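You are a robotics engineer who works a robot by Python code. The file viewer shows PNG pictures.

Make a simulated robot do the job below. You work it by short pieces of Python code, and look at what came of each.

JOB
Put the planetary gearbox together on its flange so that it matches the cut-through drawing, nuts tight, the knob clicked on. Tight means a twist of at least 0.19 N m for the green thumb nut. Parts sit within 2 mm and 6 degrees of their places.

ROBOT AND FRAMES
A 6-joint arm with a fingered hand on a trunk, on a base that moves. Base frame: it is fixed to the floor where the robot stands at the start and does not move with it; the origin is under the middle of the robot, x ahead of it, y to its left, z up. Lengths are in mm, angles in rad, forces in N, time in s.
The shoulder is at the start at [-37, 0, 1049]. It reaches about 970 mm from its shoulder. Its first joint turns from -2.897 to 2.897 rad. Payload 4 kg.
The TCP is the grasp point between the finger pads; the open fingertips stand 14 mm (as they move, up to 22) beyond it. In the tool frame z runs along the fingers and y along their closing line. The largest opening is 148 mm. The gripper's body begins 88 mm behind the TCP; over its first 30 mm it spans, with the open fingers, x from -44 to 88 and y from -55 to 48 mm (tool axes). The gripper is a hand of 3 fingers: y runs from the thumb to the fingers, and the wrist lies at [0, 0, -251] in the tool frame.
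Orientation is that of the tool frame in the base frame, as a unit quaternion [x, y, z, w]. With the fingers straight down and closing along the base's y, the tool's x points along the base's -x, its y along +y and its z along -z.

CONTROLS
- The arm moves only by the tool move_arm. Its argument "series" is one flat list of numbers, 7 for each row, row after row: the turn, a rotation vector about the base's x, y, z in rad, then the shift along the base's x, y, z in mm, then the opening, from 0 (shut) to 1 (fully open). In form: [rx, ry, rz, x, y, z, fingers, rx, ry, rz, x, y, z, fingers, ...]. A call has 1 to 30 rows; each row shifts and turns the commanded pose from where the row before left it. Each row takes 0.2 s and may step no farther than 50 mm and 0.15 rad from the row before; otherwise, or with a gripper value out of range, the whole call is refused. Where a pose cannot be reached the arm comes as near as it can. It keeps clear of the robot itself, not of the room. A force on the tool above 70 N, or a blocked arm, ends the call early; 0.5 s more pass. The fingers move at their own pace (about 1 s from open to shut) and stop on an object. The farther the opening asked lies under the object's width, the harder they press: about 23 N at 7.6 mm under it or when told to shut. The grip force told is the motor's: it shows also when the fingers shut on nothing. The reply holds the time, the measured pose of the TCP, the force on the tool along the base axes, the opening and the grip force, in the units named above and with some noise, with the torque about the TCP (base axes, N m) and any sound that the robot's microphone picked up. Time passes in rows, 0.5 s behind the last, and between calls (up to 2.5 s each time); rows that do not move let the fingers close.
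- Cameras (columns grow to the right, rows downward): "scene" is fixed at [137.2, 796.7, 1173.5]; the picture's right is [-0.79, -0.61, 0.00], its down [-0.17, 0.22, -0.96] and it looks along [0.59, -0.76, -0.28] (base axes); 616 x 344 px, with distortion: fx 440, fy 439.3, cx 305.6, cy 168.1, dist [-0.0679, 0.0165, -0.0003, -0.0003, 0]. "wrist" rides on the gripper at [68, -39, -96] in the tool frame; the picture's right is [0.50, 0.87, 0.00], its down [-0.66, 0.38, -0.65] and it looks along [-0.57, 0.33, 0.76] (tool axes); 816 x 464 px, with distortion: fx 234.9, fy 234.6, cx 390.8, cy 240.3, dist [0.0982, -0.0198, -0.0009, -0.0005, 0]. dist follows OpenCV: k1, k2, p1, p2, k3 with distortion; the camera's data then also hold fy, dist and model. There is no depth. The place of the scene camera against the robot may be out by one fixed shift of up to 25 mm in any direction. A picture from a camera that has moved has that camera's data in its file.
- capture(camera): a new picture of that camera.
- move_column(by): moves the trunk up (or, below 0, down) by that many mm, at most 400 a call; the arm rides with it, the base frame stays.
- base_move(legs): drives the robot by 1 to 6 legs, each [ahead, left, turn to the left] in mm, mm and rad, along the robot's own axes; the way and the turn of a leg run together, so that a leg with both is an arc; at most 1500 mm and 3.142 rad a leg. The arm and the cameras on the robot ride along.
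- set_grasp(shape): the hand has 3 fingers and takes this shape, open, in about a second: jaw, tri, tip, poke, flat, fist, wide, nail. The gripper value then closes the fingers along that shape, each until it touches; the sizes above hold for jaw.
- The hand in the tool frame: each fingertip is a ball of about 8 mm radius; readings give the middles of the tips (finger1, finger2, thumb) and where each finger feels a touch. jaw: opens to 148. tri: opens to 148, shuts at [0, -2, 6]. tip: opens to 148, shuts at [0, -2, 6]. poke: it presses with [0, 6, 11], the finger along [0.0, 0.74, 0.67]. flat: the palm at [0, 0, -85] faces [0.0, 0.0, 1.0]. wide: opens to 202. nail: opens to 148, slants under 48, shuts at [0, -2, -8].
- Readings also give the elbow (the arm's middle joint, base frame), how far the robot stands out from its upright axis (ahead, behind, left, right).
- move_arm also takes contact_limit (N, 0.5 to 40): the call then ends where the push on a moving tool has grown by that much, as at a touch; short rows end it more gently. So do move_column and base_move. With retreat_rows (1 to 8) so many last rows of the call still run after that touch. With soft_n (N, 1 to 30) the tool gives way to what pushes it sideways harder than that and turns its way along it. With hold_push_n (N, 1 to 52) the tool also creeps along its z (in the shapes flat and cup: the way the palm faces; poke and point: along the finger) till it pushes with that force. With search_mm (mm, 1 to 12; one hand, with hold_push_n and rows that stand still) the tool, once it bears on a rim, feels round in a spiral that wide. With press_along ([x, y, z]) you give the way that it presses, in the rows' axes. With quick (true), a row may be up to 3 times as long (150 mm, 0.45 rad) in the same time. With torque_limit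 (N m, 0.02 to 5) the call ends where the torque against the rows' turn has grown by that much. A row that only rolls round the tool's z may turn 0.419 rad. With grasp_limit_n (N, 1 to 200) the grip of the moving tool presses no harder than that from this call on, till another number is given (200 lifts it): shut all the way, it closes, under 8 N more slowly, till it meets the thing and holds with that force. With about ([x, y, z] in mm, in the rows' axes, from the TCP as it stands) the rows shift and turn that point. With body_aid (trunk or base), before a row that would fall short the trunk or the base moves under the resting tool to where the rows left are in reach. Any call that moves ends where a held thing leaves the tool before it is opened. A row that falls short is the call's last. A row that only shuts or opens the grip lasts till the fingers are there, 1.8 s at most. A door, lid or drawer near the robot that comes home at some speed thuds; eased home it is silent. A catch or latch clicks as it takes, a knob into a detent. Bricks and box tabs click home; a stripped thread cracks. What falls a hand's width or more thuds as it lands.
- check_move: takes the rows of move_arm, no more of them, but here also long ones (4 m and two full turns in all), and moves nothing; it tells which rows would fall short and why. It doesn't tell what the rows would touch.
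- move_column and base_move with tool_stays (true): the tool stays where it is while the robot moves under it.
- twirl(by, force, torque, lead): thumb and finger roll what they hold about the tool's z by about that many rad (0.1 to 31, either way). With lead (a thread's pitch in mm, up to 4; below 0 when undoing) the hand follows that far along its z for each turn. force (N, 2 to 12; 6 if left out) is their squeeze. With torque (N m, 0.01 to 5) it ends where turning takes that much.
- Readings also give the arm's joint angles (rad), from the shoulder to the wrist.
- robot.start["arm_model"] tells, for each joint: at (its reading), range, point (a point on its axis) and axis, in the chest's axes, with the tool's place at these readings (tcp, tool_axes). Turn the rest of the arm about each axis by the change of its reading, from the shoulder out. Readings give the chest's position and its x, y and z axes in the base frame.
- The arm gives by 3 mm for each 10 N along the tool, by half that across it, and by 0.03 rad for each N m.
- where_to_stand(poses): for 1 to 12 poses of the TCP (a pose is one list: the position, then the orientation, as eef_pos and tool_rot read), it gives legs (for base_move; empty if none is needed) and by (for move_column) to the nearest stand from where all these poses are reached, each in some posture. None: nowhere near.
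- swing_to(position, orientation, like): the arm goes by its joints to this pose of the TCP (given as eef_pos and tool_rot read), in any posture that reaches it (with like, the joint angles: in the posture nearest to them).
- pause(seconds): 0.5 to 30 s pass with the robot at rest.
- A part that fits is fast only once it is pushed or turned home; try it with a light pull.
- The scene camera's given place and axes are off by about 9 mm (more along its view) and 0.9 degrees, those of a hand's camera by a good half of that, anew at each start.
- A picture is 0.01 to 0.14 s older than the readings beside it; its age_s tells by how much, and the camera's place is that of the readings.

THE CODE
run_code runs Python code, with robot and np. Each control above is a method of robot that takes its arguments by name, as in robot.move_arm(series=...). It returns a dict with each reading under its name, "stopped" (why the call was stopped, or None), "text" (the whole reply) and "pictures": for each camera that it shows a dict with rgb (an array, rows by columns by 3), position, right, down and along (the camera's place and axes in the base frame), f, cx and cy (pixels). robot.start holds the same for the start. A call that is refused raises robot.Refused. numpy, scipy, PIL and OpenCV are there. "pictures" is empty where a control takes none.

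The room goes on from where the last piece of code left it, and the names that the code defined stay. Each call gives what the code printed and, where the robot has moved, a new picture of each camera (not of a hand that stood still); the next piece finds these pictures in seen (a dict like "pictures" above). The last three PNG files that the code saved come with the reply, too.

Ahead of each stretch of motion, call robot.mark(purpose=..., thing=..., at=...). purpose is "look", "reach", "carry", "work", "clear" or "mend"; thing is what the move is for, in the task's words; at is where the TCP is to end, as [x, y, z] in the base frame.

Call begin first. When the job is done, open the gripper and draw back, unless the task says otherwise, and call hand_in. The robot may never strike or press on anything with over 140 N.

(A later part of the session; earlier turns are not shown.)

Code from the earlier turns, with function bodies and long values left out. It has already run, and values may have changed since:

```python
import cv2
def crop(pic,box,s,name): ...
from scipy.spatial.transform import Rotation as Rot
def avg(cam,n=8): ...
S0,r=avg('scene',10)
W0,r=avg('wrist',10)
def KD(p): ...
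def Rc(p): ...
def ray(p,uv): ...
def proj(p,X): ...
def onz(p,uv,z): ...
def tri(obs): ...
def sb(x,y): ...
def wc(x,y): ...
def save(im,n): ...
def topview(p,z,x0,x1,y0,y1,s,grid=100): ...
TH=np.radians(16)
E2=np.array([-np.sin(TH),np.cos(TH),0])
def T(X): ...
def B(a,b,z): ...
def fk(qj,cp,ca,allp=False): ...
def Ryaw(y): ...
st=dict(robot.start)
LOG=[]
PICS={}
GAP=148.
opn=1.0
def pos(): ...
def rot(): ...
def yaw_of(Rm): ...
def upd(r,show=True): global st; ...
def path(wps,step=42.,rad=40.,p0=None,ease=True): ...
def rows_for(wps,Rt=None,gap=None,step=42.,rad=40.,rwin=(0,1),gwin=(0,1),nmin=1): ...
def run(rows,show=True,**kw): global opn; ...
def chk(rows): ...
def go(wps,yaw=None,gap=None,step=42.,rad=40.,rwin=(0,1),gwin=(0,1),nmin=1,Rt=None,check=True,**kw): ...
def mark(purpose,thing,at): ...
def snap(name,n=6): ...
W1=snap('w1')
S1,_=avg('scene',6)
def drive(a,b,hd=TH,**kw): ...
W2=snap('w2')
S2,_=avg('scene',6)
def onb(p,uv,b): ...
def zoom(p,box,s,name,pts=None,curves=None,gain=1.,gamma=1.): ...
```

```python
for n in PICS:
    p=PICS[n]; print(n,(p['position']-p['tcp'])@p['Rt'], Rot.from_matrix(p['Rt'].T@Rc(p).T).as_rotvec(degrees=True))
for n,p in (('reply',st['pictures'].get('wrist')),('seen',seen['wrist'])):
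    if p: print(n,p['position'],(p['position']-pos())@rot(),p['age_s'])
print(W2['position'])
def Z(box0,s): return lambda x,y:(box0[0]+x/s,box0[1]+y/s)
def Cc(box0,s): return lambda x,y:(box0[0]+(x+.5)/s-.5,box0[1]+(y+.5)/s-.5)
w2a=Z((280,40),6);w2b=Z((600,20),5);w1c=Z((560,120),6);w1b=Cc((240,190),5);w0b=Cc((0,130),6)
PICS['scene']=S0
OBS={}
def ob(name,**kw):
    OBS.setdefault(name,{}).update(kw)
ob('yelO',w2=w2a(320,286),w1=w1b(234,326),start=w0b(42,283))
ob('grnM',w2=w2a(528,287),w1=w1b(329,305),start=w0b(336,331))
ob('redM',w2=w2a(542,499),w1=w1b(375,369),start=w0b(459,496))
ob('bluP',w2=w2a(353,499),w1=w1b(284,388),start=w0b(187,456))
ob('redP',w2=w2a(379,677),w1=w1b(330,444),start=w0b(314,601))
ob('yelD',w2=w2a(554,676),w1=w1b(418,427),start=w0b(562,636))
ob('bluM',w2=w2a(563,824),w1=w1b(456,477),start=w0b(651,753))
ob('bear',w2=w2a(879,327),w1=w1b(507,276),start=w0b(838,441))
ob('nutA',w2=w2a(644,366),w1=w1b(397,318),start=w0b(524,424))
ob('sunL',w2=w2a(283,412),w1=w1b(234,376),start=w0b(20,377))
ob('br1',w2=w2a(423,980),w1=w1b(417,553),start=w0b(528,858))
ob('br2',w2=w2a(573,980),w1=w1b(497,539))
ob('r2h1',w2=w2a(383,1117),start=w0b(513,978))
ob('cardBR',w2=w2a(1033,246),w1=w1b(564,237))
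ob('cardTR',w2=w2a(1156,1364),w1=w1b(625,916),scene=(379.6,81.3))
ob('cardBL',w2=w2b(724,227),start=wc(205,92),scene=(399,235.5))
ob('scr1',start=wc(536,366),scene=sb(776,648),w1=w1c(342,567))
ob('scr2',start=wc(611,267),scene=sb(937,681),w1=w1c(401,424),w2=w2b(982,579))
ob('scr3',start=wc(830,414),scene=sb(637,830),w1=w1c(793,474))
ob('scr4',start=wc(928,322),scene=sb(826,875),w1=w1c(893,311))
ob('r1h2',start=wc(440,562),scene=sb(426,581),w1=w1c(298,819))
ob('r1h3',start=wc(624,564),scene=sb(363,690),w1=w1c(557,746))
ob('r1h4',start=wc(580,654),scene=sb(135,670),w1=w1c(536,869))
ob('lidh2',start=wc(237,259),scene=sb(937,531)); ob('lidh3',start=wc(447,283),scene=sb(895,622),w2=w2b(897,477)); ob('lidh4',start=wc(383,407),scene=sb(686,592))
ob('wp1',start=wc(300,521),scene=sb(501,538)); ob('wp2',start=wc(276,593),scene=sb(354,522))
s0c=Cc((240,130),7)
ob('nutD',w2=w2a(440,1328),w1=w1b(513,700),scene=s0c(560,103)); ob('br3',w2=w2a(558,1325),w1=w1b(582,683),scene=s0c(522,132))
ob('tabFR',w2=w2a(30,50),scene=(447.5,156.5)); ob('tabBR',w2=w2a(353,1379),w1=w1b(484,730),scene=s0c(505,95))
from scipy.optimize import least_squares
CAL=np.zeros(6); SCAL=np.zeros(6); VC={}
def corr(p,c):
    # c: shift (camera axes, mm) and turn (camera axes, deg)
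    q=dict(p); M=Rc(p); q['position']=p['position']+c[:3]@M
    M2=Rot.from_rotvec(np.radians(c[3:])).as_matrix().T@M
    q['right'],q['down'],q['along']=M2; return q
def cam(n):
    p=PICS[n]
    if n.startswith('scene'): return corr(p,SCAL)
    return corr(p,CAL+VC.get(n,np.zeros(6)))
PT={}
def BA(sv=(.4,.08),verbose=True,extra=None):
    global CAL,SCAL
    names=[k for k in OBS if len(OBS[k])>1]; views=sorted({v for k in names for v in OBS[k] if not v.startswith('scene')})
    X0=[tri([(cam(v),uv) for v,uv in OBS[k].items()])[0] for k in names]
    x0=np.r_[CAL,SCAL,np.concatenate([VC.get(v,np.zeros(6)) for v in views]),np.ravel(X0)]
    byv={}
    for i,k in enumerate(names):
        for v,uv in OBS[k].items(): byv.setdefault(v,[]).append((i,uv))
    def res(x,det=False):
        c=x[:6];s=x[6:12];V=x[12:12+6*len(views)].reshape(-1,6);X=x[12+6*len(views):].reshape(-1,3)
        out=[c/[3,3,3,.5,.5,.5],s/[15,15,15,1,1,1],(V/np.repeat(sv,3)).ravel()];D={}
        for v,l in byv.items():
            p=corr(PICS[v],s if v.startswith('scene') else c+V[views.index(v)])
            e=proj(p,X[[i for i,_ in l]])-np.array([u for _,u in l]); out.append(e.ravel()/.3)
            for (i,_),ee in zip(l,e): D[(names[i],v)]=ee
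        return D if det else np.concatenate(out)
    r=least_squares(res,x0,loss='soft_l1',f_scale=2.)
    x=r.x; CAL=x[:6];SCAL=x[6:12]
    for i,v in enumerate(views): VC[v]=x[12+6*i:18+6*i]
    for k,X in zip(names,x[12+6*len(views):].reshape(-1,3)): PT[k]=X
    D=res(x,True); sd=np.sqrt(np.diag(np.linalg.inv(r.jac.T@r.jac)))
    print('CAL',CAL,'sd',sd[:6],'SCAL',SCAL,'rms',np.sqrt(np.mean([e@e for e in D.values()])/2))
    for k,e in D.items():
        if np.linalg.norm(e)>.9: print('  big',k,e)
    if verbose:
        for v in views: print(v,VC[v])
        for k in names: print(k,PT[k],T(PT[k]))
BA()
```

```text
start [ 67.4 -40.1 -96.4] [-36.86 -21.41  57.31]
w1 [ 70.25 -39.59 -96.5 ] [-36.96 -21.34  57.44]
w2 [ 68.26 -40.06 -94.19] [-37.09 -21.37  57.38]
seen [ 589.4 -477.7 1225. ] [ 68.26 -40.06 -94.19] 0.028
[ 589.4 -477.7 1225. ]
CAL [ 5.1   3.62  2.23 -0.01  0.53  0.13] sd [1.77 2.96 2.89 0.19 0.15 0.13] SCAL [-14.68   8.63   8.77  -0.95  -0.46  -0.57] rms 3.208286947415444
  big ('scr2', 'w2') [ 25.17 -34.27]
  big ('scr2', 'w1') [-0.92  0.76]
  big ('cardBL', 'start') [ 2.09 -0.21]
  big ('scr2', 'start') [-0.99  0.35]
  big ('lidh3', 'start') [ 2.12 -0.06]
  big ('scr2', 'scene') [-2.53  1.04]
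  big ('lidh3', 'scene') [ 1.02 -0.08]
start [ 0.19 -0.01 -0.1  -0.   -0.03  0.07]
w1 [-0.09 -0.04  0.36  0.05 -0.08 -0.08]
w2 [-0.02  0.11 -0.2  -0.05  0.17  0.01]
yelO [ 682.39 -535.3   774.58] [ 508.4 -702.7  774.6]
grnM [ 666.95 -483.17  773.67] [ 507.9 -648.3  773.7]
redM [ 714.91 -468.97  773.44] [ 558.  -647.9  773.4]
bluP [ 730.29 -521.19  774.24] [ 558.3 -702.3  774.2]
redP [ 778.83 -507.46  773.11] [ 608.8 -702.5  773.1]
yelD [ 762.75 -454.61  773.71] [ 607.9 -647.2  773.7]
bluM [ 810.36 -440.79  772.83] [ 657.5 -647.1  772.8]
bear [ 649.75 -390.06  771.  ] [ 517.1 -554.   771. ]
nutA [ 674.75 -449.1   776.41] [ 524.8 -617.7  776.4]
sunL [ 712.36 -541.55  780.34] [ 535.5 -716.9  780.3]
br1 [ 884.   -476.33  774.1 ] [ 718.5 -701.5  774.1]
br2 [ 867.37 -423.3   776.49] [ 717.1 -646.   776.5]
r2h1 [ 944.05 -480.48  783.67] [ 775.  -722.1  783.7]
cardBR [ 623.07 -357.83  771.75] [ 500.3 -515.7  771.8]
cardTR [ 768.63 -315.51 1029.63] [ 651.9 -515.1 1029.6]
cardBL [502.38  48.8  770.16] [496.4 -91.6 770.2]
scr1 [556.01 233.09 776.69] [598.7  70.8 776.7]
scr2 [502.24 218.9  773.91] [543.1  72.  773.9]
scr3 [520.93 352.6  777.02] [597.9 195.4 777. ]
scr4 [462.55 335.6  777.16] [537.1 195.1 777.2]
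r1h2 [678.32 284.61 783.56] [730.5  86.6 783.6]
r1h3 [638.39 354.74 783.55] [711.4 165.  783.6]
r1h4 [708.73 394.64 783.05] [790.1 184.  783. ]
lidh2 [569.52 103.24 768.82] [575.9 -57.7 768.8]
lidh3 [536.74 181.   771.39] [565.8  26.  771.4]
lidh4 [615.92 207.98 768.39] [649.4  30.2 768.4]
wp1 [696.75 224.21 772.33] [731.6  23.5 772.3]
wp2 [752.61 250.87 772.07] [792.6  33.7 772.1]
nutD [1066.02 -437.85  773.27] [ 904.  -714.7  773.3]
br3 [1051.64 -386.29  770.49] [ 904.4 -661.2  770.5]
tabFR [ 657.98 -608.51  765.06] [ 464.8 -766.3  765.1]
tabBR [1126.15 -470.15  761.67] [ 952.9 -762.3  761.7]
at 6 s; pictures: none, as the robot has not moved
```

```python
del OBS['scr2']['w2']
BA(verbose=False)
print(st['fingertips'],st['finger_gap'])
# camera in tool frame
def toolcam(n):
    p=cam(n); Rt=PICS[n]['Rt']; q=dict(p)
    q['position']=np.array([68,-39,-96.])+CAL[:3]@(Rc(PICS[n])@Rt)
    for k in('right','down','along'): q[k]=p[k]@Rt
    return q
def fingerpt(n,uv,az,off):
    p=toolcam(n); u=np.array([np.cos(az),np.sin(az),0]); nrm=np.array([-u[1],u[0],0]); 
    if nrm@p['position']<0: nrm=-nrm
    d=ray(p,uv)[0]; t=(off-p['position']@nrm)/(d@nrm); X=p['position']+t*d
    return np.round([X@u,X[2]],1)
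print(toolcam('start')['position'])
for off in (9,11):
  for n,pts in (('start',[(594,215),(574,151),(194,216),(208,151)]),('w2',[(555,217),(492,180),(221,216),(306.5,193)])):
    print(off,n,[fingerpt(n,pts[i],np.radians(30 if i<2 else -90),off) for i in range(4)])
for k in ('scr1','scr2','scr3','scr4','bear','cardBR','cardTR','cardBL','tabFR','tabBR'): print(k,T(PT[k]))
```

```text
CAL [ 2.67  1.49  0.8  -0.21  0.4   0.25] sd [1.57 2.56 2.64 0.18 0.14 0.13] SCAL [-7.51  4.21 18.02 -1.01 -0.62 -0.4 ] rms 0.12856222400625494
[[32.7, 19.0, 6.4], [-33.2, 19.8, 5.7], [0.3, -38.1, 5.4]] 59.1
[ 67.91 -35.86 -96.37]
9 start [array([ 67. , -46.4]), array([ 76.9, -18.2]), array([ 61.4, -42.3]), array([ 72.8, -12.3])]
9 w2 [array([ 60.4, -42.9]), array([ 53.3, -14. ]), array([ 56.7, -39.2]), array([ 40. , -11.4])]
11 start [array([ 66. , -48.2]), array([ 75.6, -21. ]), array([ 60.6, -44.1]), array([ 71.5, -15.1])]
11 w2 [array([ 59.7, -44.9]), array([ 52.9, -17. ]), array([ 56. , -41.2]), array([ 39.9, -14.3])]
scr1 [596.1  65.6 780.5]
scr2 [536.9  65.8 780.1]
scr3 [595.2 189.  781.2]
scr4 [534.8 188.8 781.2]
bear [ 516.4 -558.   770.3]
cardBR [ 500.  -519.4  770.3]
cardTR [ 650.2 -519.2 1030.2]
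cardBL [497.  -98.6 771.2]
tabFR [ 463.4 -770.1  765.3]
tabBR [ 952.7 -768.5  762.4]
at 6 s; pictures: none, as the robot has not moved
```

```python
bp=PT['bear'].copy()
mark('reach','bearing',[bp[0],bp[1],779])
go([B(514,-575,950),[bp[0],bp[1],835]],yaw=-14,gap=38,rad=80,gwin=(0,.6))
W3=snap('w3')
print(st['fingertips'],(W3['position']-pos())@rot())
zoom(W3,(180,20,600,330),3.2,'a.png',pts=proj(cam('w3'),[PT[k] for k in PT]))
```

```text
t8.0 pos [651.9, -392.8, 835.1] T [ 518.4 -557.3  835.1] yaw -14.3 tilt [0.13 0.1 ] F [0.6, -0.7, 0.3] M [0.04, -0.03, 0.0] gap 37.5 grip 0.0 stop None
   > joints allow a turn about the tool's z of: [4.712, -1.222]
[[23.0, 13.2, 6.3], [-23.0, 12.2, 5.8], [-1.2, -26.9, 5.2]] [ 68.64 -39.65 -96.11]
at 8 s; pictures: scene, wrist, a.png
```

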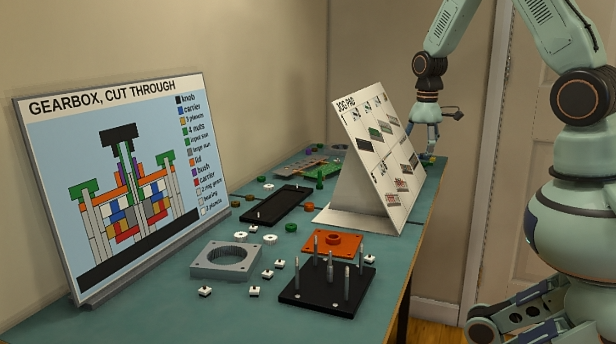

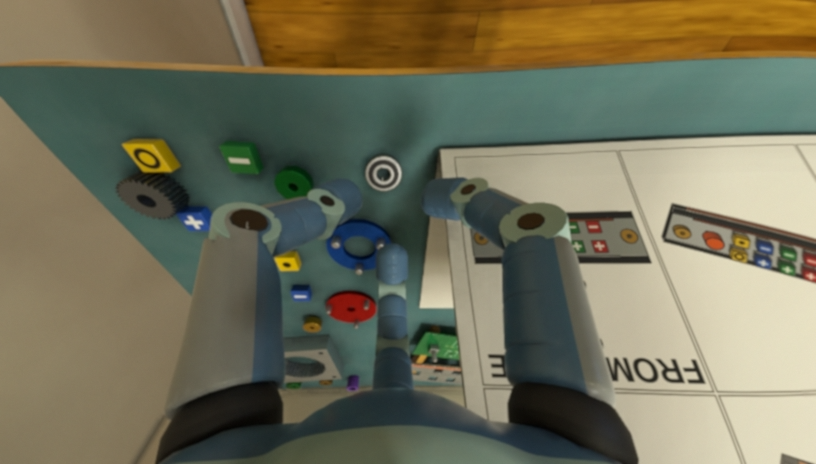

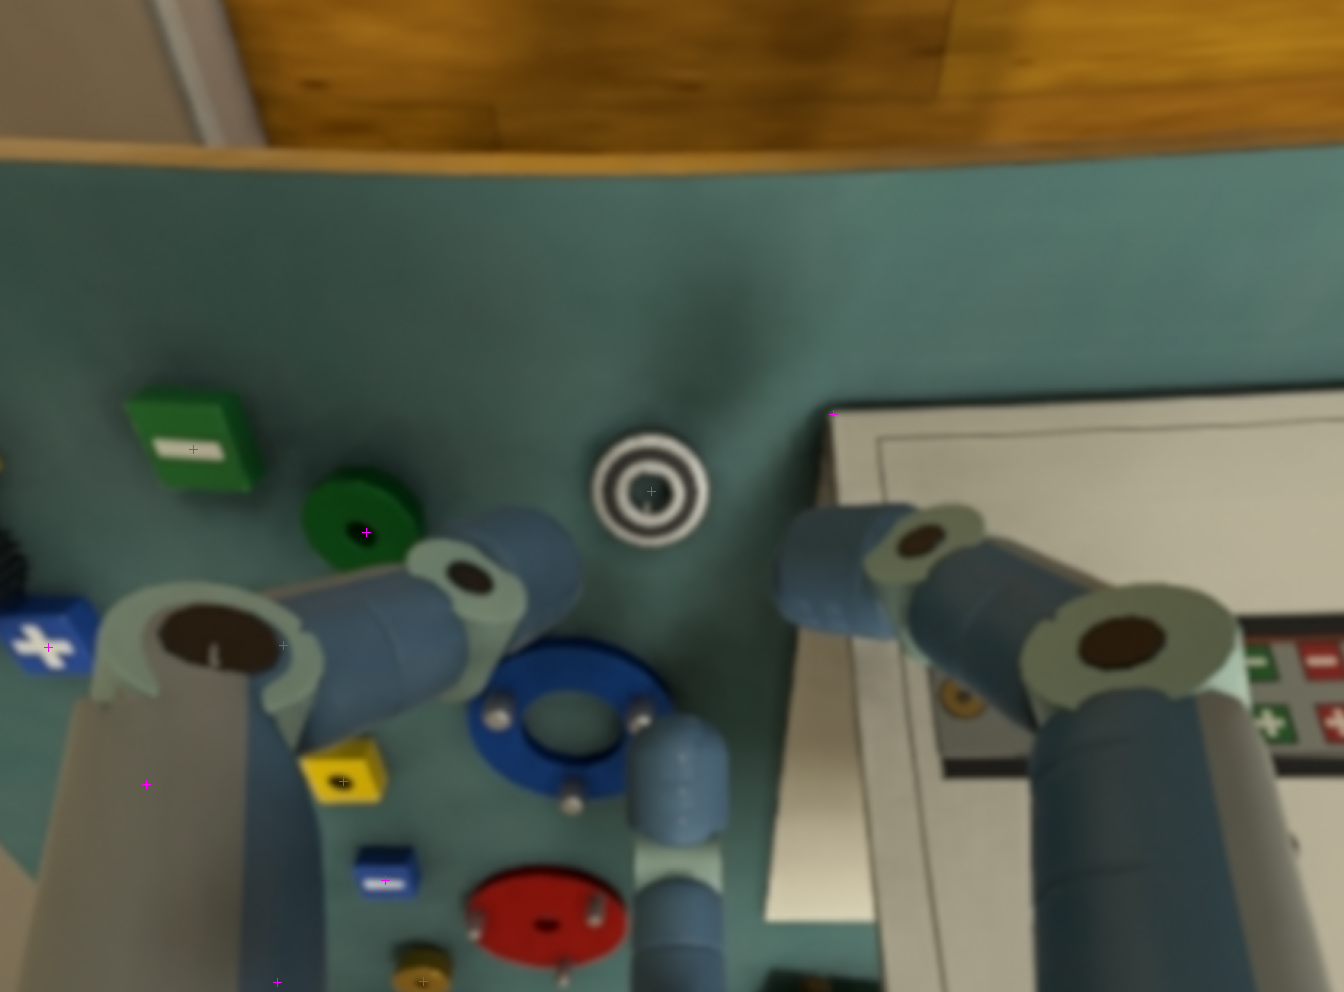

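```python
w3a=Z((180,20),3.2)
ob('bear',w3=w3a(650.5,490)); ob('grnM',w3=w3a(188,449)); ob('nutA',w3=w3a(361,534)); ob('bluP',w3=w3a(42,648)); ob('yelD',w3=w3a(340,782)); ob('bluM',w3=w3a(384,884)); ob('cardBR',w3=w3a(832,409)); ob('br2',w3=w3a(421,982))
ob('yelO',w3=(147.3,158.5)); ob('sunL',w3=(145.5,200.5))
MT=np.array([68.4,-39.6,-96.]); MR=Rot.from_rotvec([-36.97,-21.37,57.38],degrees=True).as_matrix()  # columns: camera axes in tool
def fuse(p):
    if 'raw' not in p: p['raw']=(p['position'].copy(),Rc(p).copy())
    a=Rot.from_matrix(np.array([p['raw'][1].T,p['Rt']@MR])).mean().as_matrix()
    p['position']=.5*(p['raw'][0]+p['tcp']+p['Rt']@MT); p['right'],p['down'],p['along']=a.T
for n in PICS:
    if n!='scene': fuse(PICS[n])
def snap(name,n=6):
    p,_=avg('wrist',n); p['tcp']=pos(); p['Rt']=rot(); p['st']=LOG[-1]; fuse(p); PICS[name]=p; return p
def tcam(c=None):
    p=dict(W0); p['position']=MT; p['right'],p['down'],p['along']=MR.T
    return corr(p,CAL if c is None else c)
def hand(n):
    # calibrated hand pose of a view
    p=cam(n); t=tcam(); Rt=Rc(p).T@Rc(t); return p['position']-Rt@t['position'],Rt
o=[zoom(PICS[n],b,8,None) for n,b in (('start',(165,105,255,185)),('start',(525,105,615,185)),('start',(365,280,410,360)))]
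o2=[zoom(PICS[n],b,8,None) for n,b in (('w3',(290,165,380,245)),('w3',(410,165,500,245)),('w3',(370,225,415,305)))]
save(np.vstack([np.hstack(o),np.hstack(o2)]),'a.png')
```

```text
at 8 s; pictures: a.png
```

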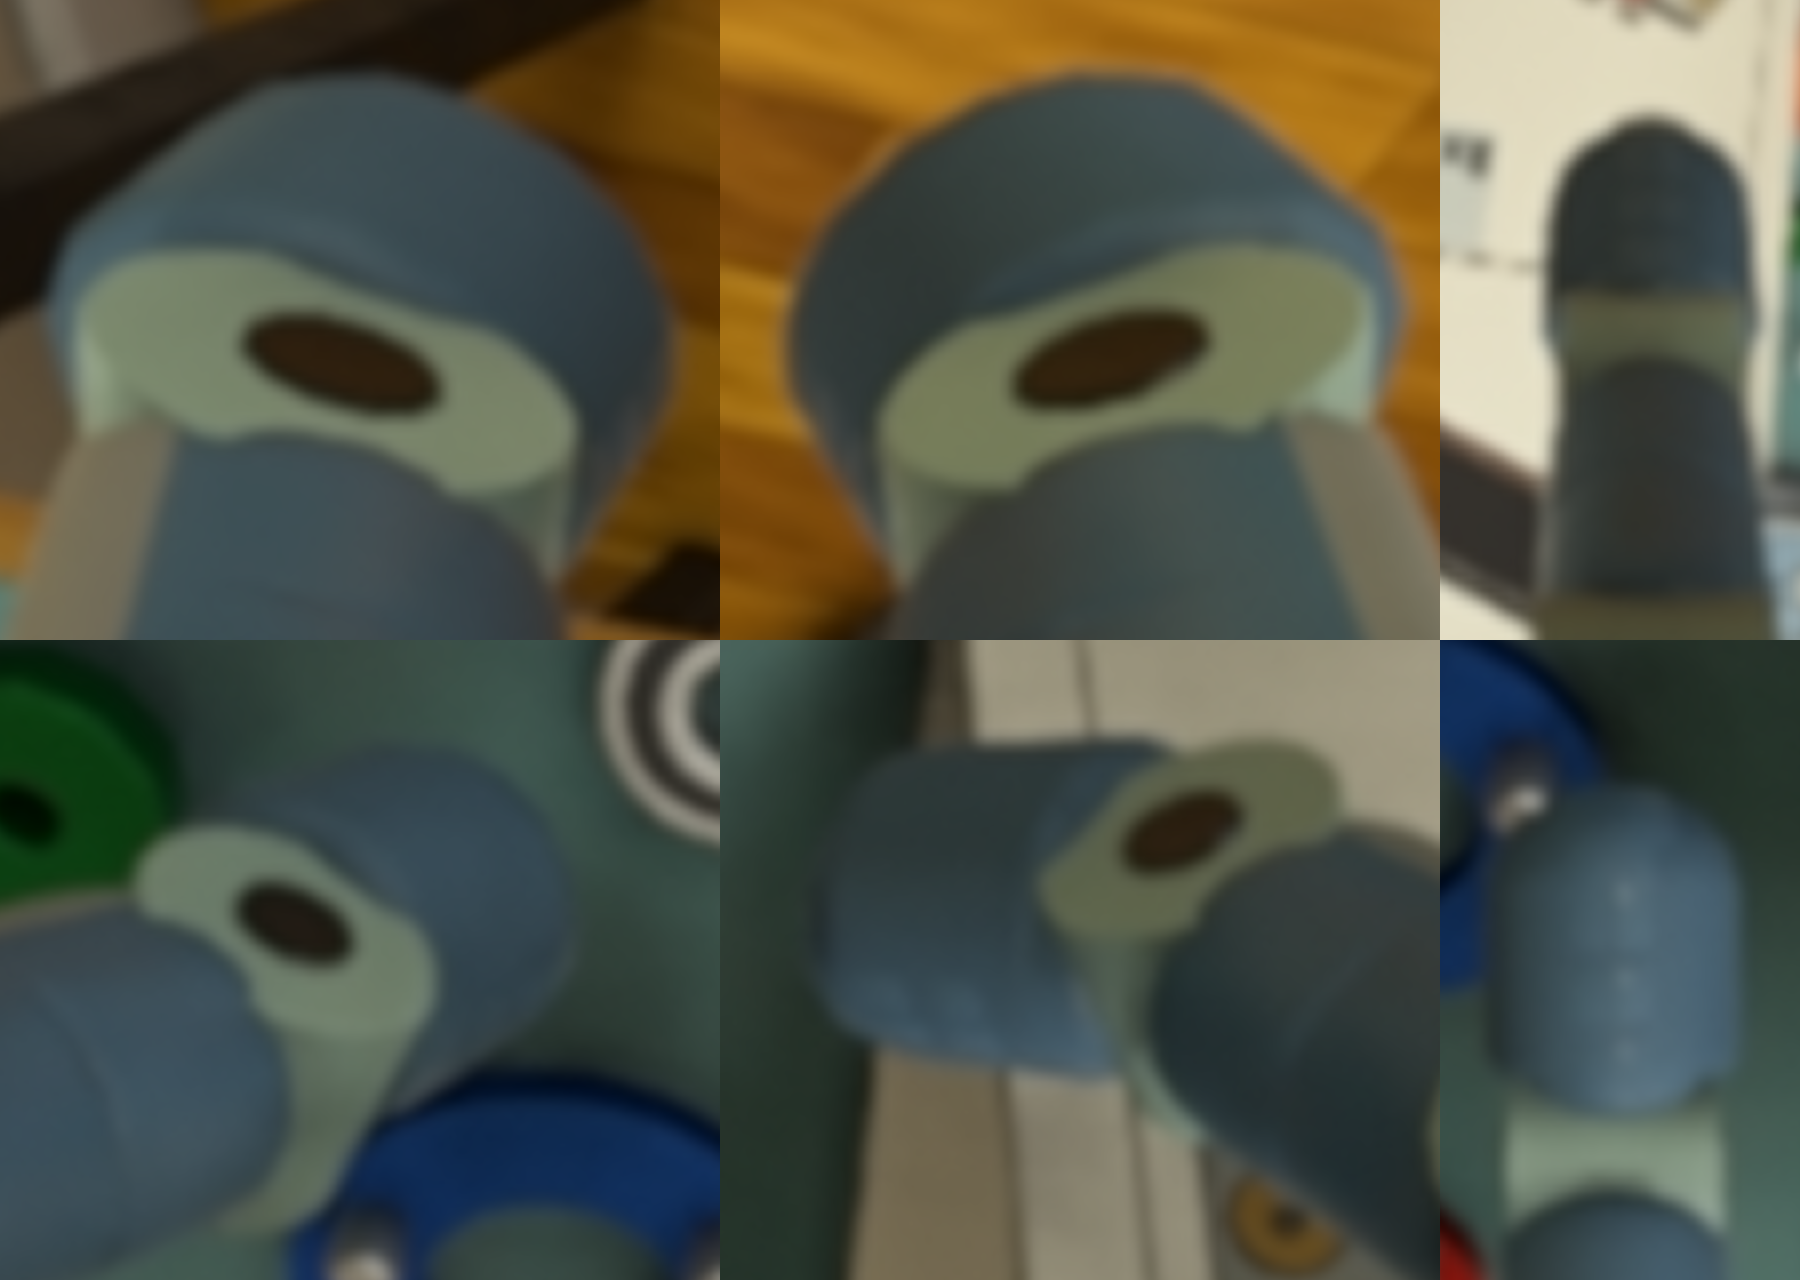

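```python
def blob(p,uv,r,sign=-1,chan=None,it=3):
    im=p['rgbf']@(np.array([1,1,1])/3 if chan is None else np.array(chan,float)); u,v=uv
    for _ in range(it):
        x0,y0=int(u-r-2),int(v-r-2); w=im[y0:y0+int(2*r+5),x0:x0+int(2*r+5)]*sign
        yy,xx=np.mgrid[:w.shape[0],:w.shape[1]]; m=np.hypot(xx+x0-u,yy+y0-v)<=r
        hi=w[m].max(); lo=np.percentile(w[m],30); ww=np.clip(w-(lo+.4*(hi-lo)),0,.35*(hi-lo))*m
        u=(ww*xx).sum()/ww.sum()+x0; v=(ww*yy).sum()/ww.sum()+y0
    return (u,v)
print(blob(W0,(194,216),27),blob(W0,(594,215),24))
def udir(az): az=np.radians(az); return np.array([np.cos(az),np.sin(az),0])
def toolres(c):
    t=tcam(c); out=[]
    def fp(uv,az,off):
        u=udir(az); n=np.array([-u[1],u[0],0]); n*=np.sign(n@t['position']); d=ray(t,uv)[0]
        X=t['position']+d*(off-t['position']@n)/(d@n); return np.array([X@u,X[2]])
    out+=list((fp((573.9,149.9),30,9.5)-fp((207.6,150.5),-90,9.5))/.5)
    n=udir(60)
    for uv,dep in (((391.5,305),185),((392.1,262),150),((392.2,322),165),((393.3,380),110)):
        X=t['position']+ray(t,uv)[0]*dep; out.append(X@n/.35)
    for X,uv in ((udir(-90)*29.3+[0,0,5],(341.5,198.5)),(udir(150)*28+[0,0,5],(392.1,260)),(udir(150)*83+[0,0,5],(391.5,308))):
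        out.append((proj(t,X)[0][1]-uv[1])/3)
    return np.array(out)
def BA(sv=(.45,.08),verbose=False,fixcal=False):
    global CAL,SCAL
    names=[k for k in OBS if len(OBS[k])>1]; views=sorted({v for k in names for v in OBS[k] if not v.startswith('scene')})
    X0=[tri([(cam(v),uv) for v,uv in OBS[k].items()])[0] for k in names]
    x0=np.r_[CAL,SCAL,np.concatenate([VC.get(v,np.zeros(6)) for v in views]),np.ravel(X0)]
    byv={}
    for i,k in enumerate(names):
        for v,uv in OBS[k].items(): byv.setdefault(v,[]).append((i,uv))
    def res(x,det=False):
        c=x[:6];s=x[6:12];V=x[12:12+6*len(views)].reshape(-1,6);X=x[12+6*len(views):].reshape(-1,3)
        out=[c/[3,3,3,.5,.5,.5],s/[15,15,15,1,1,1],(V/np.repeat(sv,3)).ravel(),toolres(c)];D={}
        for v,l in byv.items():
            p=corr(PICS[v],s if v.startswith('scene') else c+V[views.index(v)])
            e=proj(p,X[[i for i,_ in l]])-np.array([u for _,u in l]); out.append(e.ravel()/.25)
            for (i,_),ee in zip(l,e): D[(names[i],v)]=ee
        return D if det else np.concatenate(out)
    r=least_squares(res,x0,loss='soft_l1',f_scale=2.)
    x=r.x; CAL=x[:6];SCAL=x[6:12]
    for i,v in enumerate(views): VC[v]=x[12+6*i:18+6*i]
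    for k,X in zip(names,x[12+6*len(views):].reshape(-1,3)): PT[k]=X
    D=res(x,True); sd=np.sqrt(np.diag(np.linalg.inv(r.jac.T@r.jac)))
    print('CAL',CAL,'sd',sd[:6],'SCAL',SCAL,'rms',np.sqrt(np.mean([e@e for e in D.values()])/2),'tool',toolres(CAL))
    for k,e in D.items():
        if np.linalg.norm(e)>.9: print('  big',k,e)
    if verbose:
        for v in views: print(v,VC[v])
        for k in names: print(k,PT[k],T(PT[k]))
BA(verbose=True)
h,Rt=hand('w3'); print('hand',h,pos(),'bearing in tool',(PT['bear']-h)@Rt, PT['bear']-h)
```

```text
(np.float64(194.89513515692758), np.float64(215.34314830711094)) (np.float64(593.0983903638445), np.float64(216.22212899500465))
CAL [-0.95  2.45 -1.64 -0.19  0.26  0.27] sd [0.25 1.05 2.28 0.11 0.09 0.08] SCAL [-6.29  1.43 22.4  -0.94 -0.52 -0.41] rms 0.14403672798533043 tool [-1.1   0.25 -0.18  0.85  0.62  0.13  0.76 -0.24  0.3 ]
start [ 0.01 -0.21 -0.15 -0.   -0.    0.02]
w1 [ 0.2   0.18  0.31  0.    0.   -0.01]
w2 [-0.14  0.07 -0.34 -0.06  0.03 -0.04]
w3 [ 0.1  -0.08  0.13  0.06 -0.01  0.02]
yelO [ 682.09 -544.34  777.04] [ 505.6 -711.3  777. ]
grnM [ 667.02 -492.15  776.44] [ 505.5 -656.9  776.4]
redM [ 715.05 -478.18  776.33] [ 555.5 -656.7  776.3]
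bluP [ 730.26 -530.7   777.21] [ 555.7 -711.4  777.2]
redP [ 778.98 -517.11  776.14] [ 606.3 -711.8  776.1]
yelD [ 763.12 -464.17  776.64] [ 605.6 -656.5  776.6]
bluM [ 810.78 -450.16  776.74] [ 655.3 -656.2  776.7]
bear [ 650.03 -398.7   773.78] [ 514.9 -562.4  773.8]
nutA [ 675.24 -458.3   779.19] [ 522.8 -626.7  779.2]
sunL [ 712.1  -550.89  783.04] [ 532.7 -725.8  783. ]
br1 [ 884.58 -486.47  777.5 ] [ 716.2 -711.5  777.5]
br2 [ 868.4  -433.43  779.27] [ 715.3 -656.   779.3]
r2h1 [ 944.75 -490.96  787.26] [ 772.8 -732.3  787.3]
cardBR [ 623.49 -366.31  772.78] [ 498.4 -524.   772.8]
cardTR [ 768.02 -324.45 1033.42] [ 648.8 -523.6 1033.4]
cardBL [505.71  37.15 774.05] [ 496.4 -103.7  774. ]
scr1 [555.96 221.93 783.05] [595.6  60.1 783.1]
scr2 [498.98 205.92 782.68] [536.4  60.4 782.7]
scr3 [521.33 340.26 783.5 ] [594.9 183.4 783.5]
scr4 [463.35 323.51 783.57] [534.6 183.3 783.6]
r1h2 [677.6  272.69 790.1 ] [726.5  75.4 790.1]
r1h3 [638.02 342.21 790.13] [707.6 153.1 790.1]
r1h4 [708.07 381.63 789.76] [785.8 171.7 789.8]
lidh2 [569.4   93.23 774.99] [573.  -67.3 775. ]
lidh3 [540.61 167.86 775.29] [565.9  12.3 775.3]
lidh4 [615.65 196.85 774.82] [646.1  19.5 774.8]
wp1 [696.02 212.74 778.84] [727.7  12.7 778.8]
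wp2 [751.61 239.04 778.69] [788.4  22.6 778.7]
nutD [1066.48 -448.95  777.84] [ 901.4 -725.5  777.8]
br3 [1051.97 -397.3   775.21] [ 901.7 -671.9  775.2]
tabFR [ 657.28 -617.36  769.07] [ 461.6 -774.6  769.1]
tabBR [1127.   -481.68  766.18] [ 950.6 -773.7  766.2]
hand [ 651.5  -392.61  834.81] [ 651.9 -392.8  835.1] bearing in tool [-0.12 -6.38 61.02] [ -1.47  -6.08 -61.04]
at 8 s; pictures: none, as the robot has not moved
```

```python
def rel(d,n=1,gap=None,rv=(0,0,0),**kw):
    o1=opn if gap is None else gap/GAP
    rows=[[*(np.array(rv)/n),*(np.array(d,float)/n),opn+(o1-opn)*(i+1)/n] for i in range(n)]
    return run(rows,**kw)
d=PT['bear']-h
rows=[[0,0,0,d[0]*.7,d[1]*.7,-18,opn],[0,0,0,d[0]*.3,d[1]*.3,-18,opn],[0,0,0,0,0,-10,opn]]
run(rows)
rel([0,0,-12],10,contact_limit=2.5)
W4=snap('w4'); print(st['text'])
zoom(W4,(290,130,500,300),6,'a.png',pts=proj(cam('w4'),[PT[k] for k in PT]))
```

```text
t9.0 pos [650.3, -399.6, 788.3] T [ 515.  -563.4  788.3] yaw -14.3 tilt [0.14 0.21] F [0.5, -0.4, -0.4] M [-0.01, -0.02, 0.01] gap 37.4 grip 0.0 stop None
   > joints allow a turn about the tool's z of: [4.712, -1.222]
t10.5 pos [648.6, -399.6, 785.1] T [ 513.3 -562.9  785.1] yaw -14.3 tilt [0.13 0.1 ] F [-0.9, 0.5, 0.0] M [-0.04, 0.0, -0.02] gap 37.6 grip 0.0 stop stopped in row 5: the force on the tool changed by as much as was asked; the commanded pose now lies on the row's line, as far along as the tool got
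   > touch: [-, -, [-0.1, -28.9, 14.8]]
   > joints allow a turn about the tool's z of: [4.712, -1.222]
   > stopped in row 5: the force on the tool changed by as much as was asked; the commanded pose now lies on the row's line, as far along as the tool got
time: 10.5
eef_pos: [648.6, -399.6, 785.1]
tool_rot: [0.124, 0.992, 0.001, 0.001]
contact_force: [-0.9, 0.5, 0.0]
wrist_torque: [-0.04, 0.0, -0.02]
finger_gap: 37.6
grasp_force: 0.0
shape: jaw
fingertips: [[23.0, 13.2, 6.3], [-23.0, 12.2, 5.8], [-1.2, -26.9, 5.2]]
touch: [-, -, [-0.1, -28.9, 14.8]]
joint angles: [0.541, 0.44, 0.0, 2.136, 0.234, 0.421, -1.796]
elbow: [486.9, -330.3, 1334.1]
joints allow a turn about the tool's z of: [4.712, -1.222]
trunk travel left (down, up): [-200.0, 117.0]
robot x, y, heading: [282.7, -283.8, 0.272]
stands out: [385.0, 309.0, 356.0, 276.0]
chest position: [220.7, -300.5, 1054.6]
chest axes: [[0.9469, 0.2671, -0.1789], [-0.2714, 0.9625, 0.0], [0.1721, 0.0486, 0.9839]]
stopped in row 5: the force on the tool changed by as much as was asked; the commanded pose now lies on the row's line, as far along as the tool got
at 10 s; pictures: scene, wrist, a.png
```

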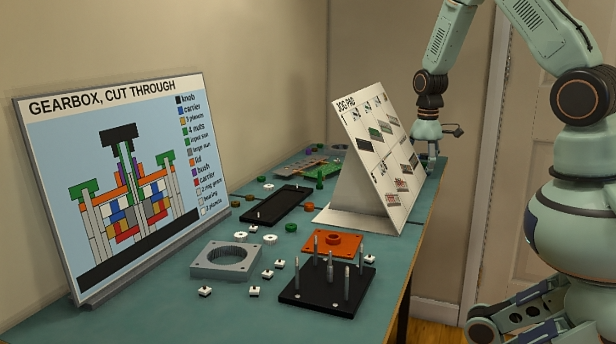

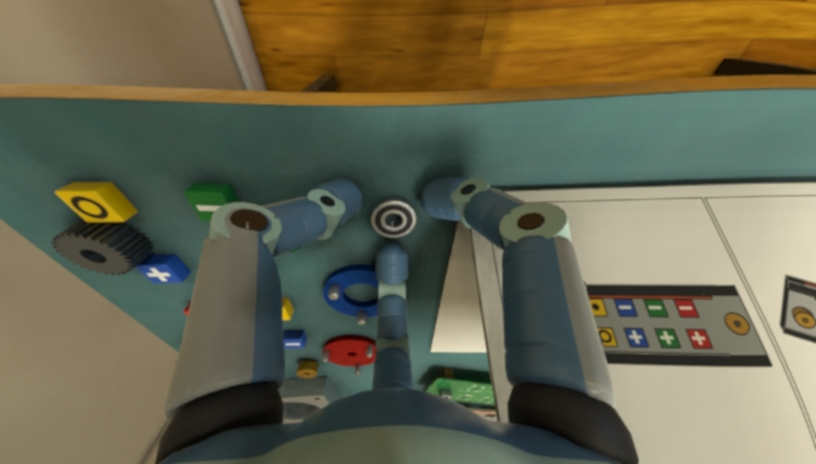

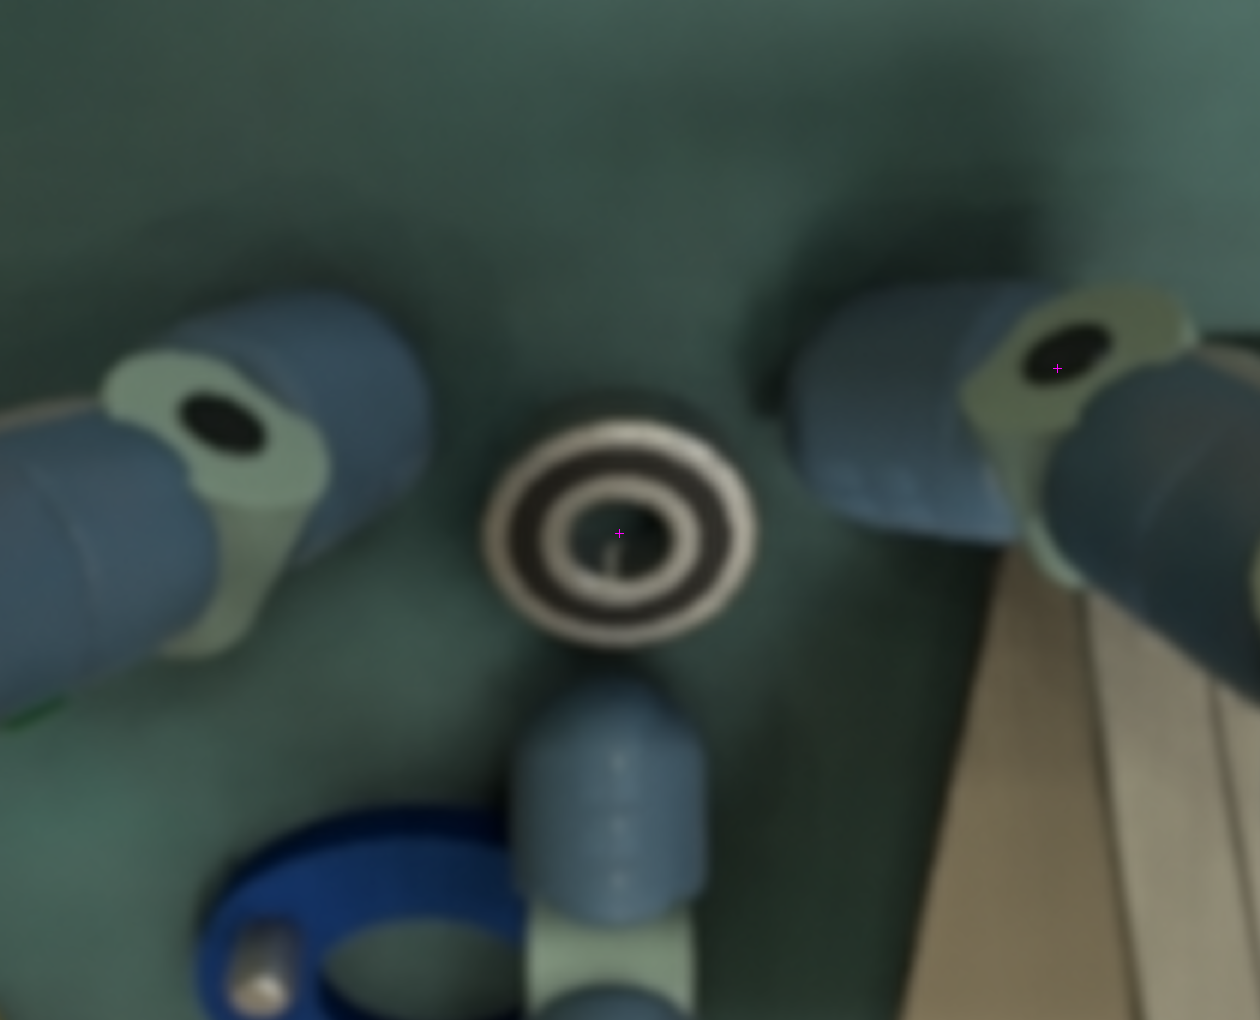

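```python
mark('reach','bearing',pos())
run([[0,0,0,0,0,0.3,opn],[0,0,0,0,0,0,0]],grasp_limit_n=10)
print(st['fingertips'])
W5=snap('w5')
zoom(W5,(330,160,460,280),9,'a.png')
```

```text
t12.1 pos [647.9, -399.6, 786.9] T [ 512.7 -562.7  786.9] yaw -14.3 tilt [0.24 0.09] F [-0.3, 1.4, 6.7] M [-0.01, 0.05, -0.05] gap 21.2 grip 6.7 stop None
   > touch: [[12.4, 3.4, 10.6], [-9.8, 6.8, 11.9], [-1.2, -13.6, 10.3]]
   > joints allow a turn about the tool's z of: [4.712, -1.222]
[[13.4, 7.6, 4.2], [-11.2, 7.4, 4.5], [0.1, -12.4, 3.0]]
at 12 s; pictures: scene, wrist, a.png
```

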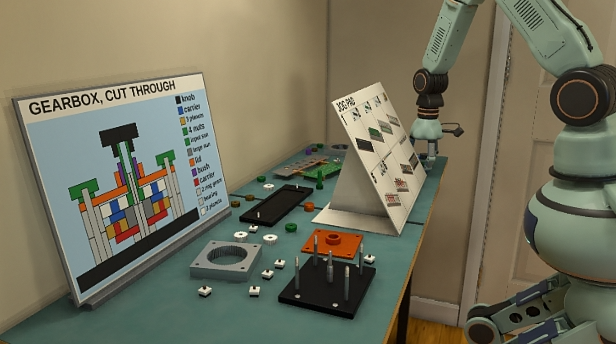

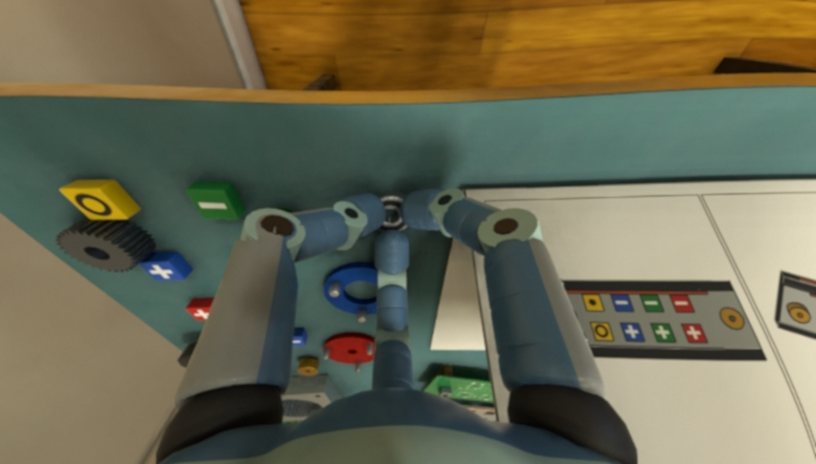

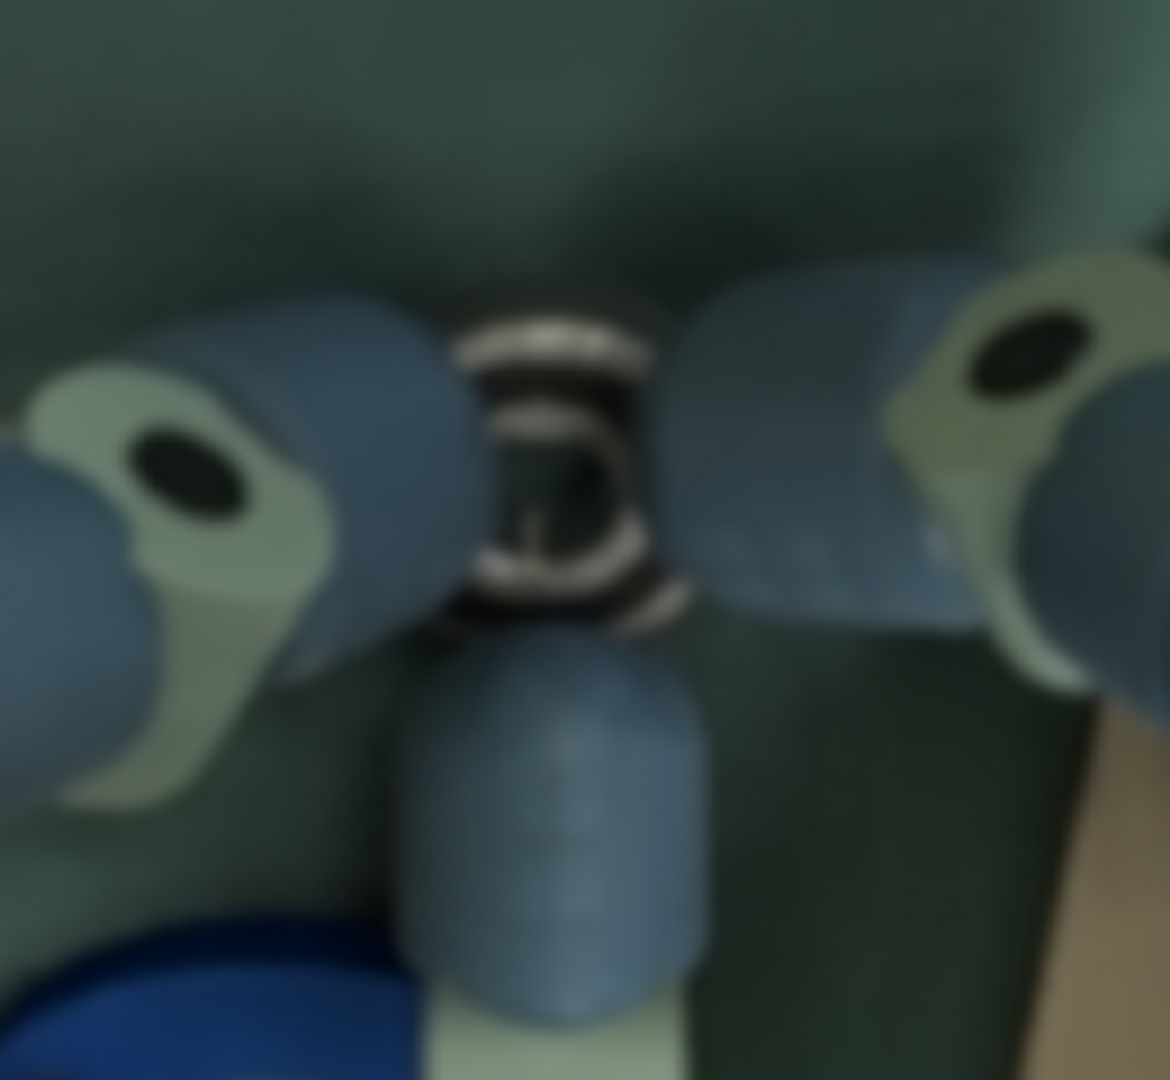

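```python
mark('mend','bearing',pos()+[0,0,25])
run([[0,0,0,0,0,2,38/GAP],[0,0,0,0,0,10,42/GAP],[0,0,0,0,0,16,46/GAP]])
upd(robot.set_grasp(shape='nail')); opn=1.
print(st['text'])
```

```text
t13.2 pos [647.9, -399.6, 812.0] T [ 512.7 -562.7  812. ] yaw -14.3 tilt [0.14 0.21] F [0.8, -0.5, -0.4] M [0.0, 0.03, -0.02] gap 46.3 grip 0.0 stop None
   > joints allow a turn about the tool's z of: [4.712, -1.222]
t14.1 pos [648.0, -399.5, 811.9] T [ 512.8 -562.6  811.9] yaw -14.3 tilt [0.14 0.21] F [0.9, 1.1, -0.3] M [-0.02, 0.0, 0.03] gap 142.5 grip 0.1 stop None
time: 14.1
eef_pos: [648.0, -399.5, 811.9]
tool_rot: [0.124, 0.992, 0.002, 0.001]
contact_force: [0.9, 1.1, -0.3]
wrist_torque: [-0.02, 0.0, 0.03]
finger_gap: 142.5
grasp_force: 0.1
shape: nail
fingertips: [[69.4, 39.7, 6.6], [-69.7, 40.2, 7.8], [0.0, -81.0, 7.0]]
joint angles: [0.546, 0.374, 0.0, 2.138, 0.208, 0.485, -1.77]
elbow: [471.8, -322.2, 1350.2]
trunk travel left (down, up): [-200.0, 117.0]
robot x, y, heading: [282.7, -283.8, 0.272]
stands out: [409.0, 309.0, 356.0, 293.0]
chest position: [220.7, -300.5, 1054.6]
chest axes: [[0.9469, 0.2671, -0.1789], [-0.2714, 0.9625, 0.0], [0.1722, 0.0486, 0.9839]]
at 14 s; pictures: scene, wrist
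```

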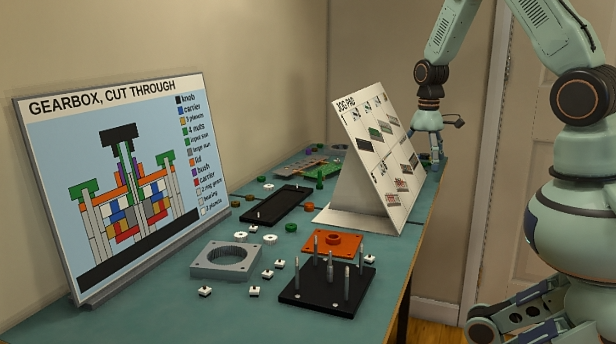

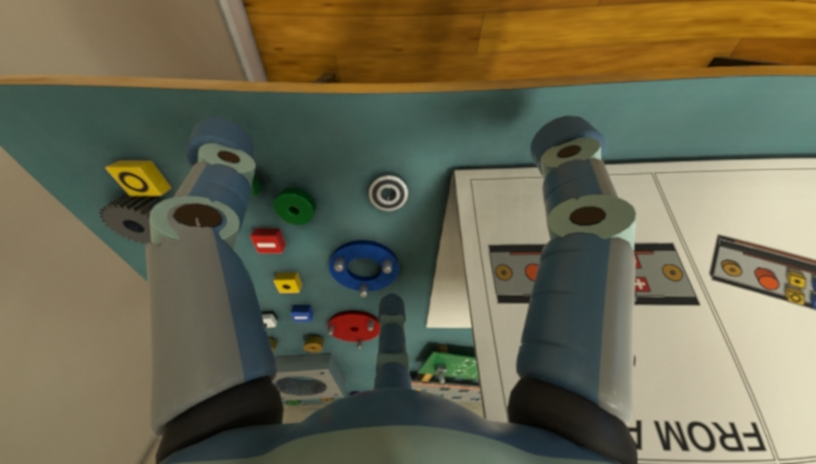

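```python
from scipy.ndimage import map_coordinates, gaussian_filter
def samp(p,uv):
    im=p.get('lin')
    if im is None: im=p['lin']=gaussian_filter(p['rgbf'],(.4,.4,0))
    sh=uv.shape[:-1]; u=uv.reshape(-1,2)
    return np.stack([map_coordinates(im[...,c],[u[:,1],u[:,0]],order=3,mode='nearest',prefilter=False) for c in range(3)],-1).reshape(sh+(3,))
def circ(c,r,a0=0,a1=360,n=None,nrm=None):
    n=n or max(8,int(abs(a1-a0)/6)); t=np.radians(np.linspace(a0,a1,n,endpoint=abs(a1-a0)<360))
    P=np.c_[r*np.cos(t),r*np.sin(t),0*t]; Tn=np.c_[-np.sin(t),np.cos(t),0*t]
    if nrm is not None:
        Rm=Rot.from_rotvec([-nrm[1],nrm[0],0]).as_matrix(); P=P@Rm.T;Tn=Tn@Rm.T
    return np.array(c,float)+P,Tn
def seg(a,b,n=12):
    a=np.array(a,float);b=np.array(b,float);t=np.linspace(0,1,n)[:,None]
    return a+(b-a)*t,np.tile((b-a)/np.linalg.norm(b-a),(n,1))
def efit(model,x0,rng=(3,2,1.5,1.5),prior=None,thr=4,verbose=True):
    """model(x)-> list of (pic,(P,T),weight vector or None). weight w: edge is the strongest rise of rgb.w toward the right of the tangent seen from above (outward for circles)"""
    x=np.array(x0,float)
    for R_ in rng:
        items=model(x); tg=[]
        for p,(P,Tn),w in items:
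            uv=proj(p,P); t=proj(p,P+.05*Tn)-uv; t/=np.linalg.norm(t,axis=1)[:,None]; n=np.c_[-t[:,1],t[:,0]]
            s=np.arange(-R_-.5,R_+.51,.1); I=samp(p,uv[:,None]+s[None,:,None]*n[:,None])
            G=(I[:,10:]-I[:,:-10]); s=s[5:-5]
            g=np.linalg.norm(G,axis=2)/1.73 if w is None else G@np.array(w,float)
            k=g.argmax(1); gm=g.max(1); ok=(k>0)&(k<len(s)-1)&(gm>thr)
            tg.append((uv+s[k][:,None]*n,n,ok,np.sqrt(np.clip(gm/15,0,1))))
        def res(x):
            o=[(((proj(p,P)-u)*n).sum(1)*wt)[ok]/.3 for (p,(P,_),_w),(u,n,ok,wt) in zip(model(x),tg)]
            if prior is not None: o.append((x-np.array(x0))/np.array(prior))
            return np.concatenate(o)
        r=least_squares(res,x,loss='cauchy',f_scale=1.); x=r.x
    if verbose: print('fit',x,'n',[int(t[2].sum()) for t in tg],'med px %.2f'%(np.median(abs(r.fun))*.3))
    return x
def show(model,x,s=8,name='a.png',pad=12,**kw):
    by={}
    for p,(P,_),w in model(x): by.setdefault(id(p['rgbf']),[p,[]])[1].append(proj(p,P))
    outs=[]
    for p,cs in by.values():
        a=np.vstack(cs); outs.append(zoom(p,(*(a.min(0)-pad),*(a.max(0)+pad)),s,None,curves=cs,**kw))
    return tile(outs,name)
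def tile(outs,name):
    H=max(o.shape[0] for o in outs); o=np.hstack([np.pad(o,((0,H-o.shape[0]),(0,4),(0,0))) for o in outs])
    if name: save(o,name)
    return o
LUM=np.ones(3)/3
W6=snap('w6')
w4a=Z((290,130),6)
ob('bear',w4=w4a(619,537))
for k in ('yelO','grnM','bluP','sunL','bluM','br2','nutA','redM','yelD','cardBR'):
    print(k,proj(cam('w4'),PT[k])[0],proj(cam('w6'),PT[k])[0])
zoom(W6,(90,140,480,400),4,'a.png',pts=proj(cam('w6'),[PT[k] for k in PT]))
c3,c4,c6=cam('w3'),cam('w4'),cam('w6')
m=lambda x:[(p,circ(x[:3],x[3]),-LUM) for p in (c3,c4)]+[(p,circ(x[:3],x[4]),LUM) for p in (c3,c4)]
xb=efit(m,[*PT['bear'],12,4.5]); show(m,xb,10,'b.png')
m=lambda x:[(c6,circ([x[0],x[1],xb[2]],x[2]),-LUM),(c6,circ([x[0],x[1],xb[2]],x[3]),LUM)]
x6=efit(m,[*onz(c6,(388.5,193),xb[2])[0][:2],xb[3],xb[4]]); h,Rt=hand('w6'); print(h,x6[:2]-h[:2])
```

```text
yelO [ 89.58 207.8 ] [132.93 182.96]
grnM [209.86 207.64] [234.02 183.77]
bluP [157.8  274.86] [185.12 246.82]
sunL [ 91.98 255.97] [131.94 226.57]
bluM [292.24 343.56] [300.08 317.33]
br2 [306.38 372.6 ] [312.23 347.27]
nutA [280.39 236.23] [293.2  210.45]
redM [250.2  271.74] [265.38 244.99]
yelD [275.02 313.85] [285.62 286.88]
cardBR [466.21 191.25] [453.63 169.69]
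fit [ 650.65 -398.49  774.02   13.02    5.  ] n [60, 60, 60, 60] med px 0.10
fit [ 649.37 -400.88   12.95    4.98] n [60, 60] med px 0.10
[ 648.28 -399.15  812.09] [ 1.09 -1.73]
at 14 s; pictures: a.png, b.png
```

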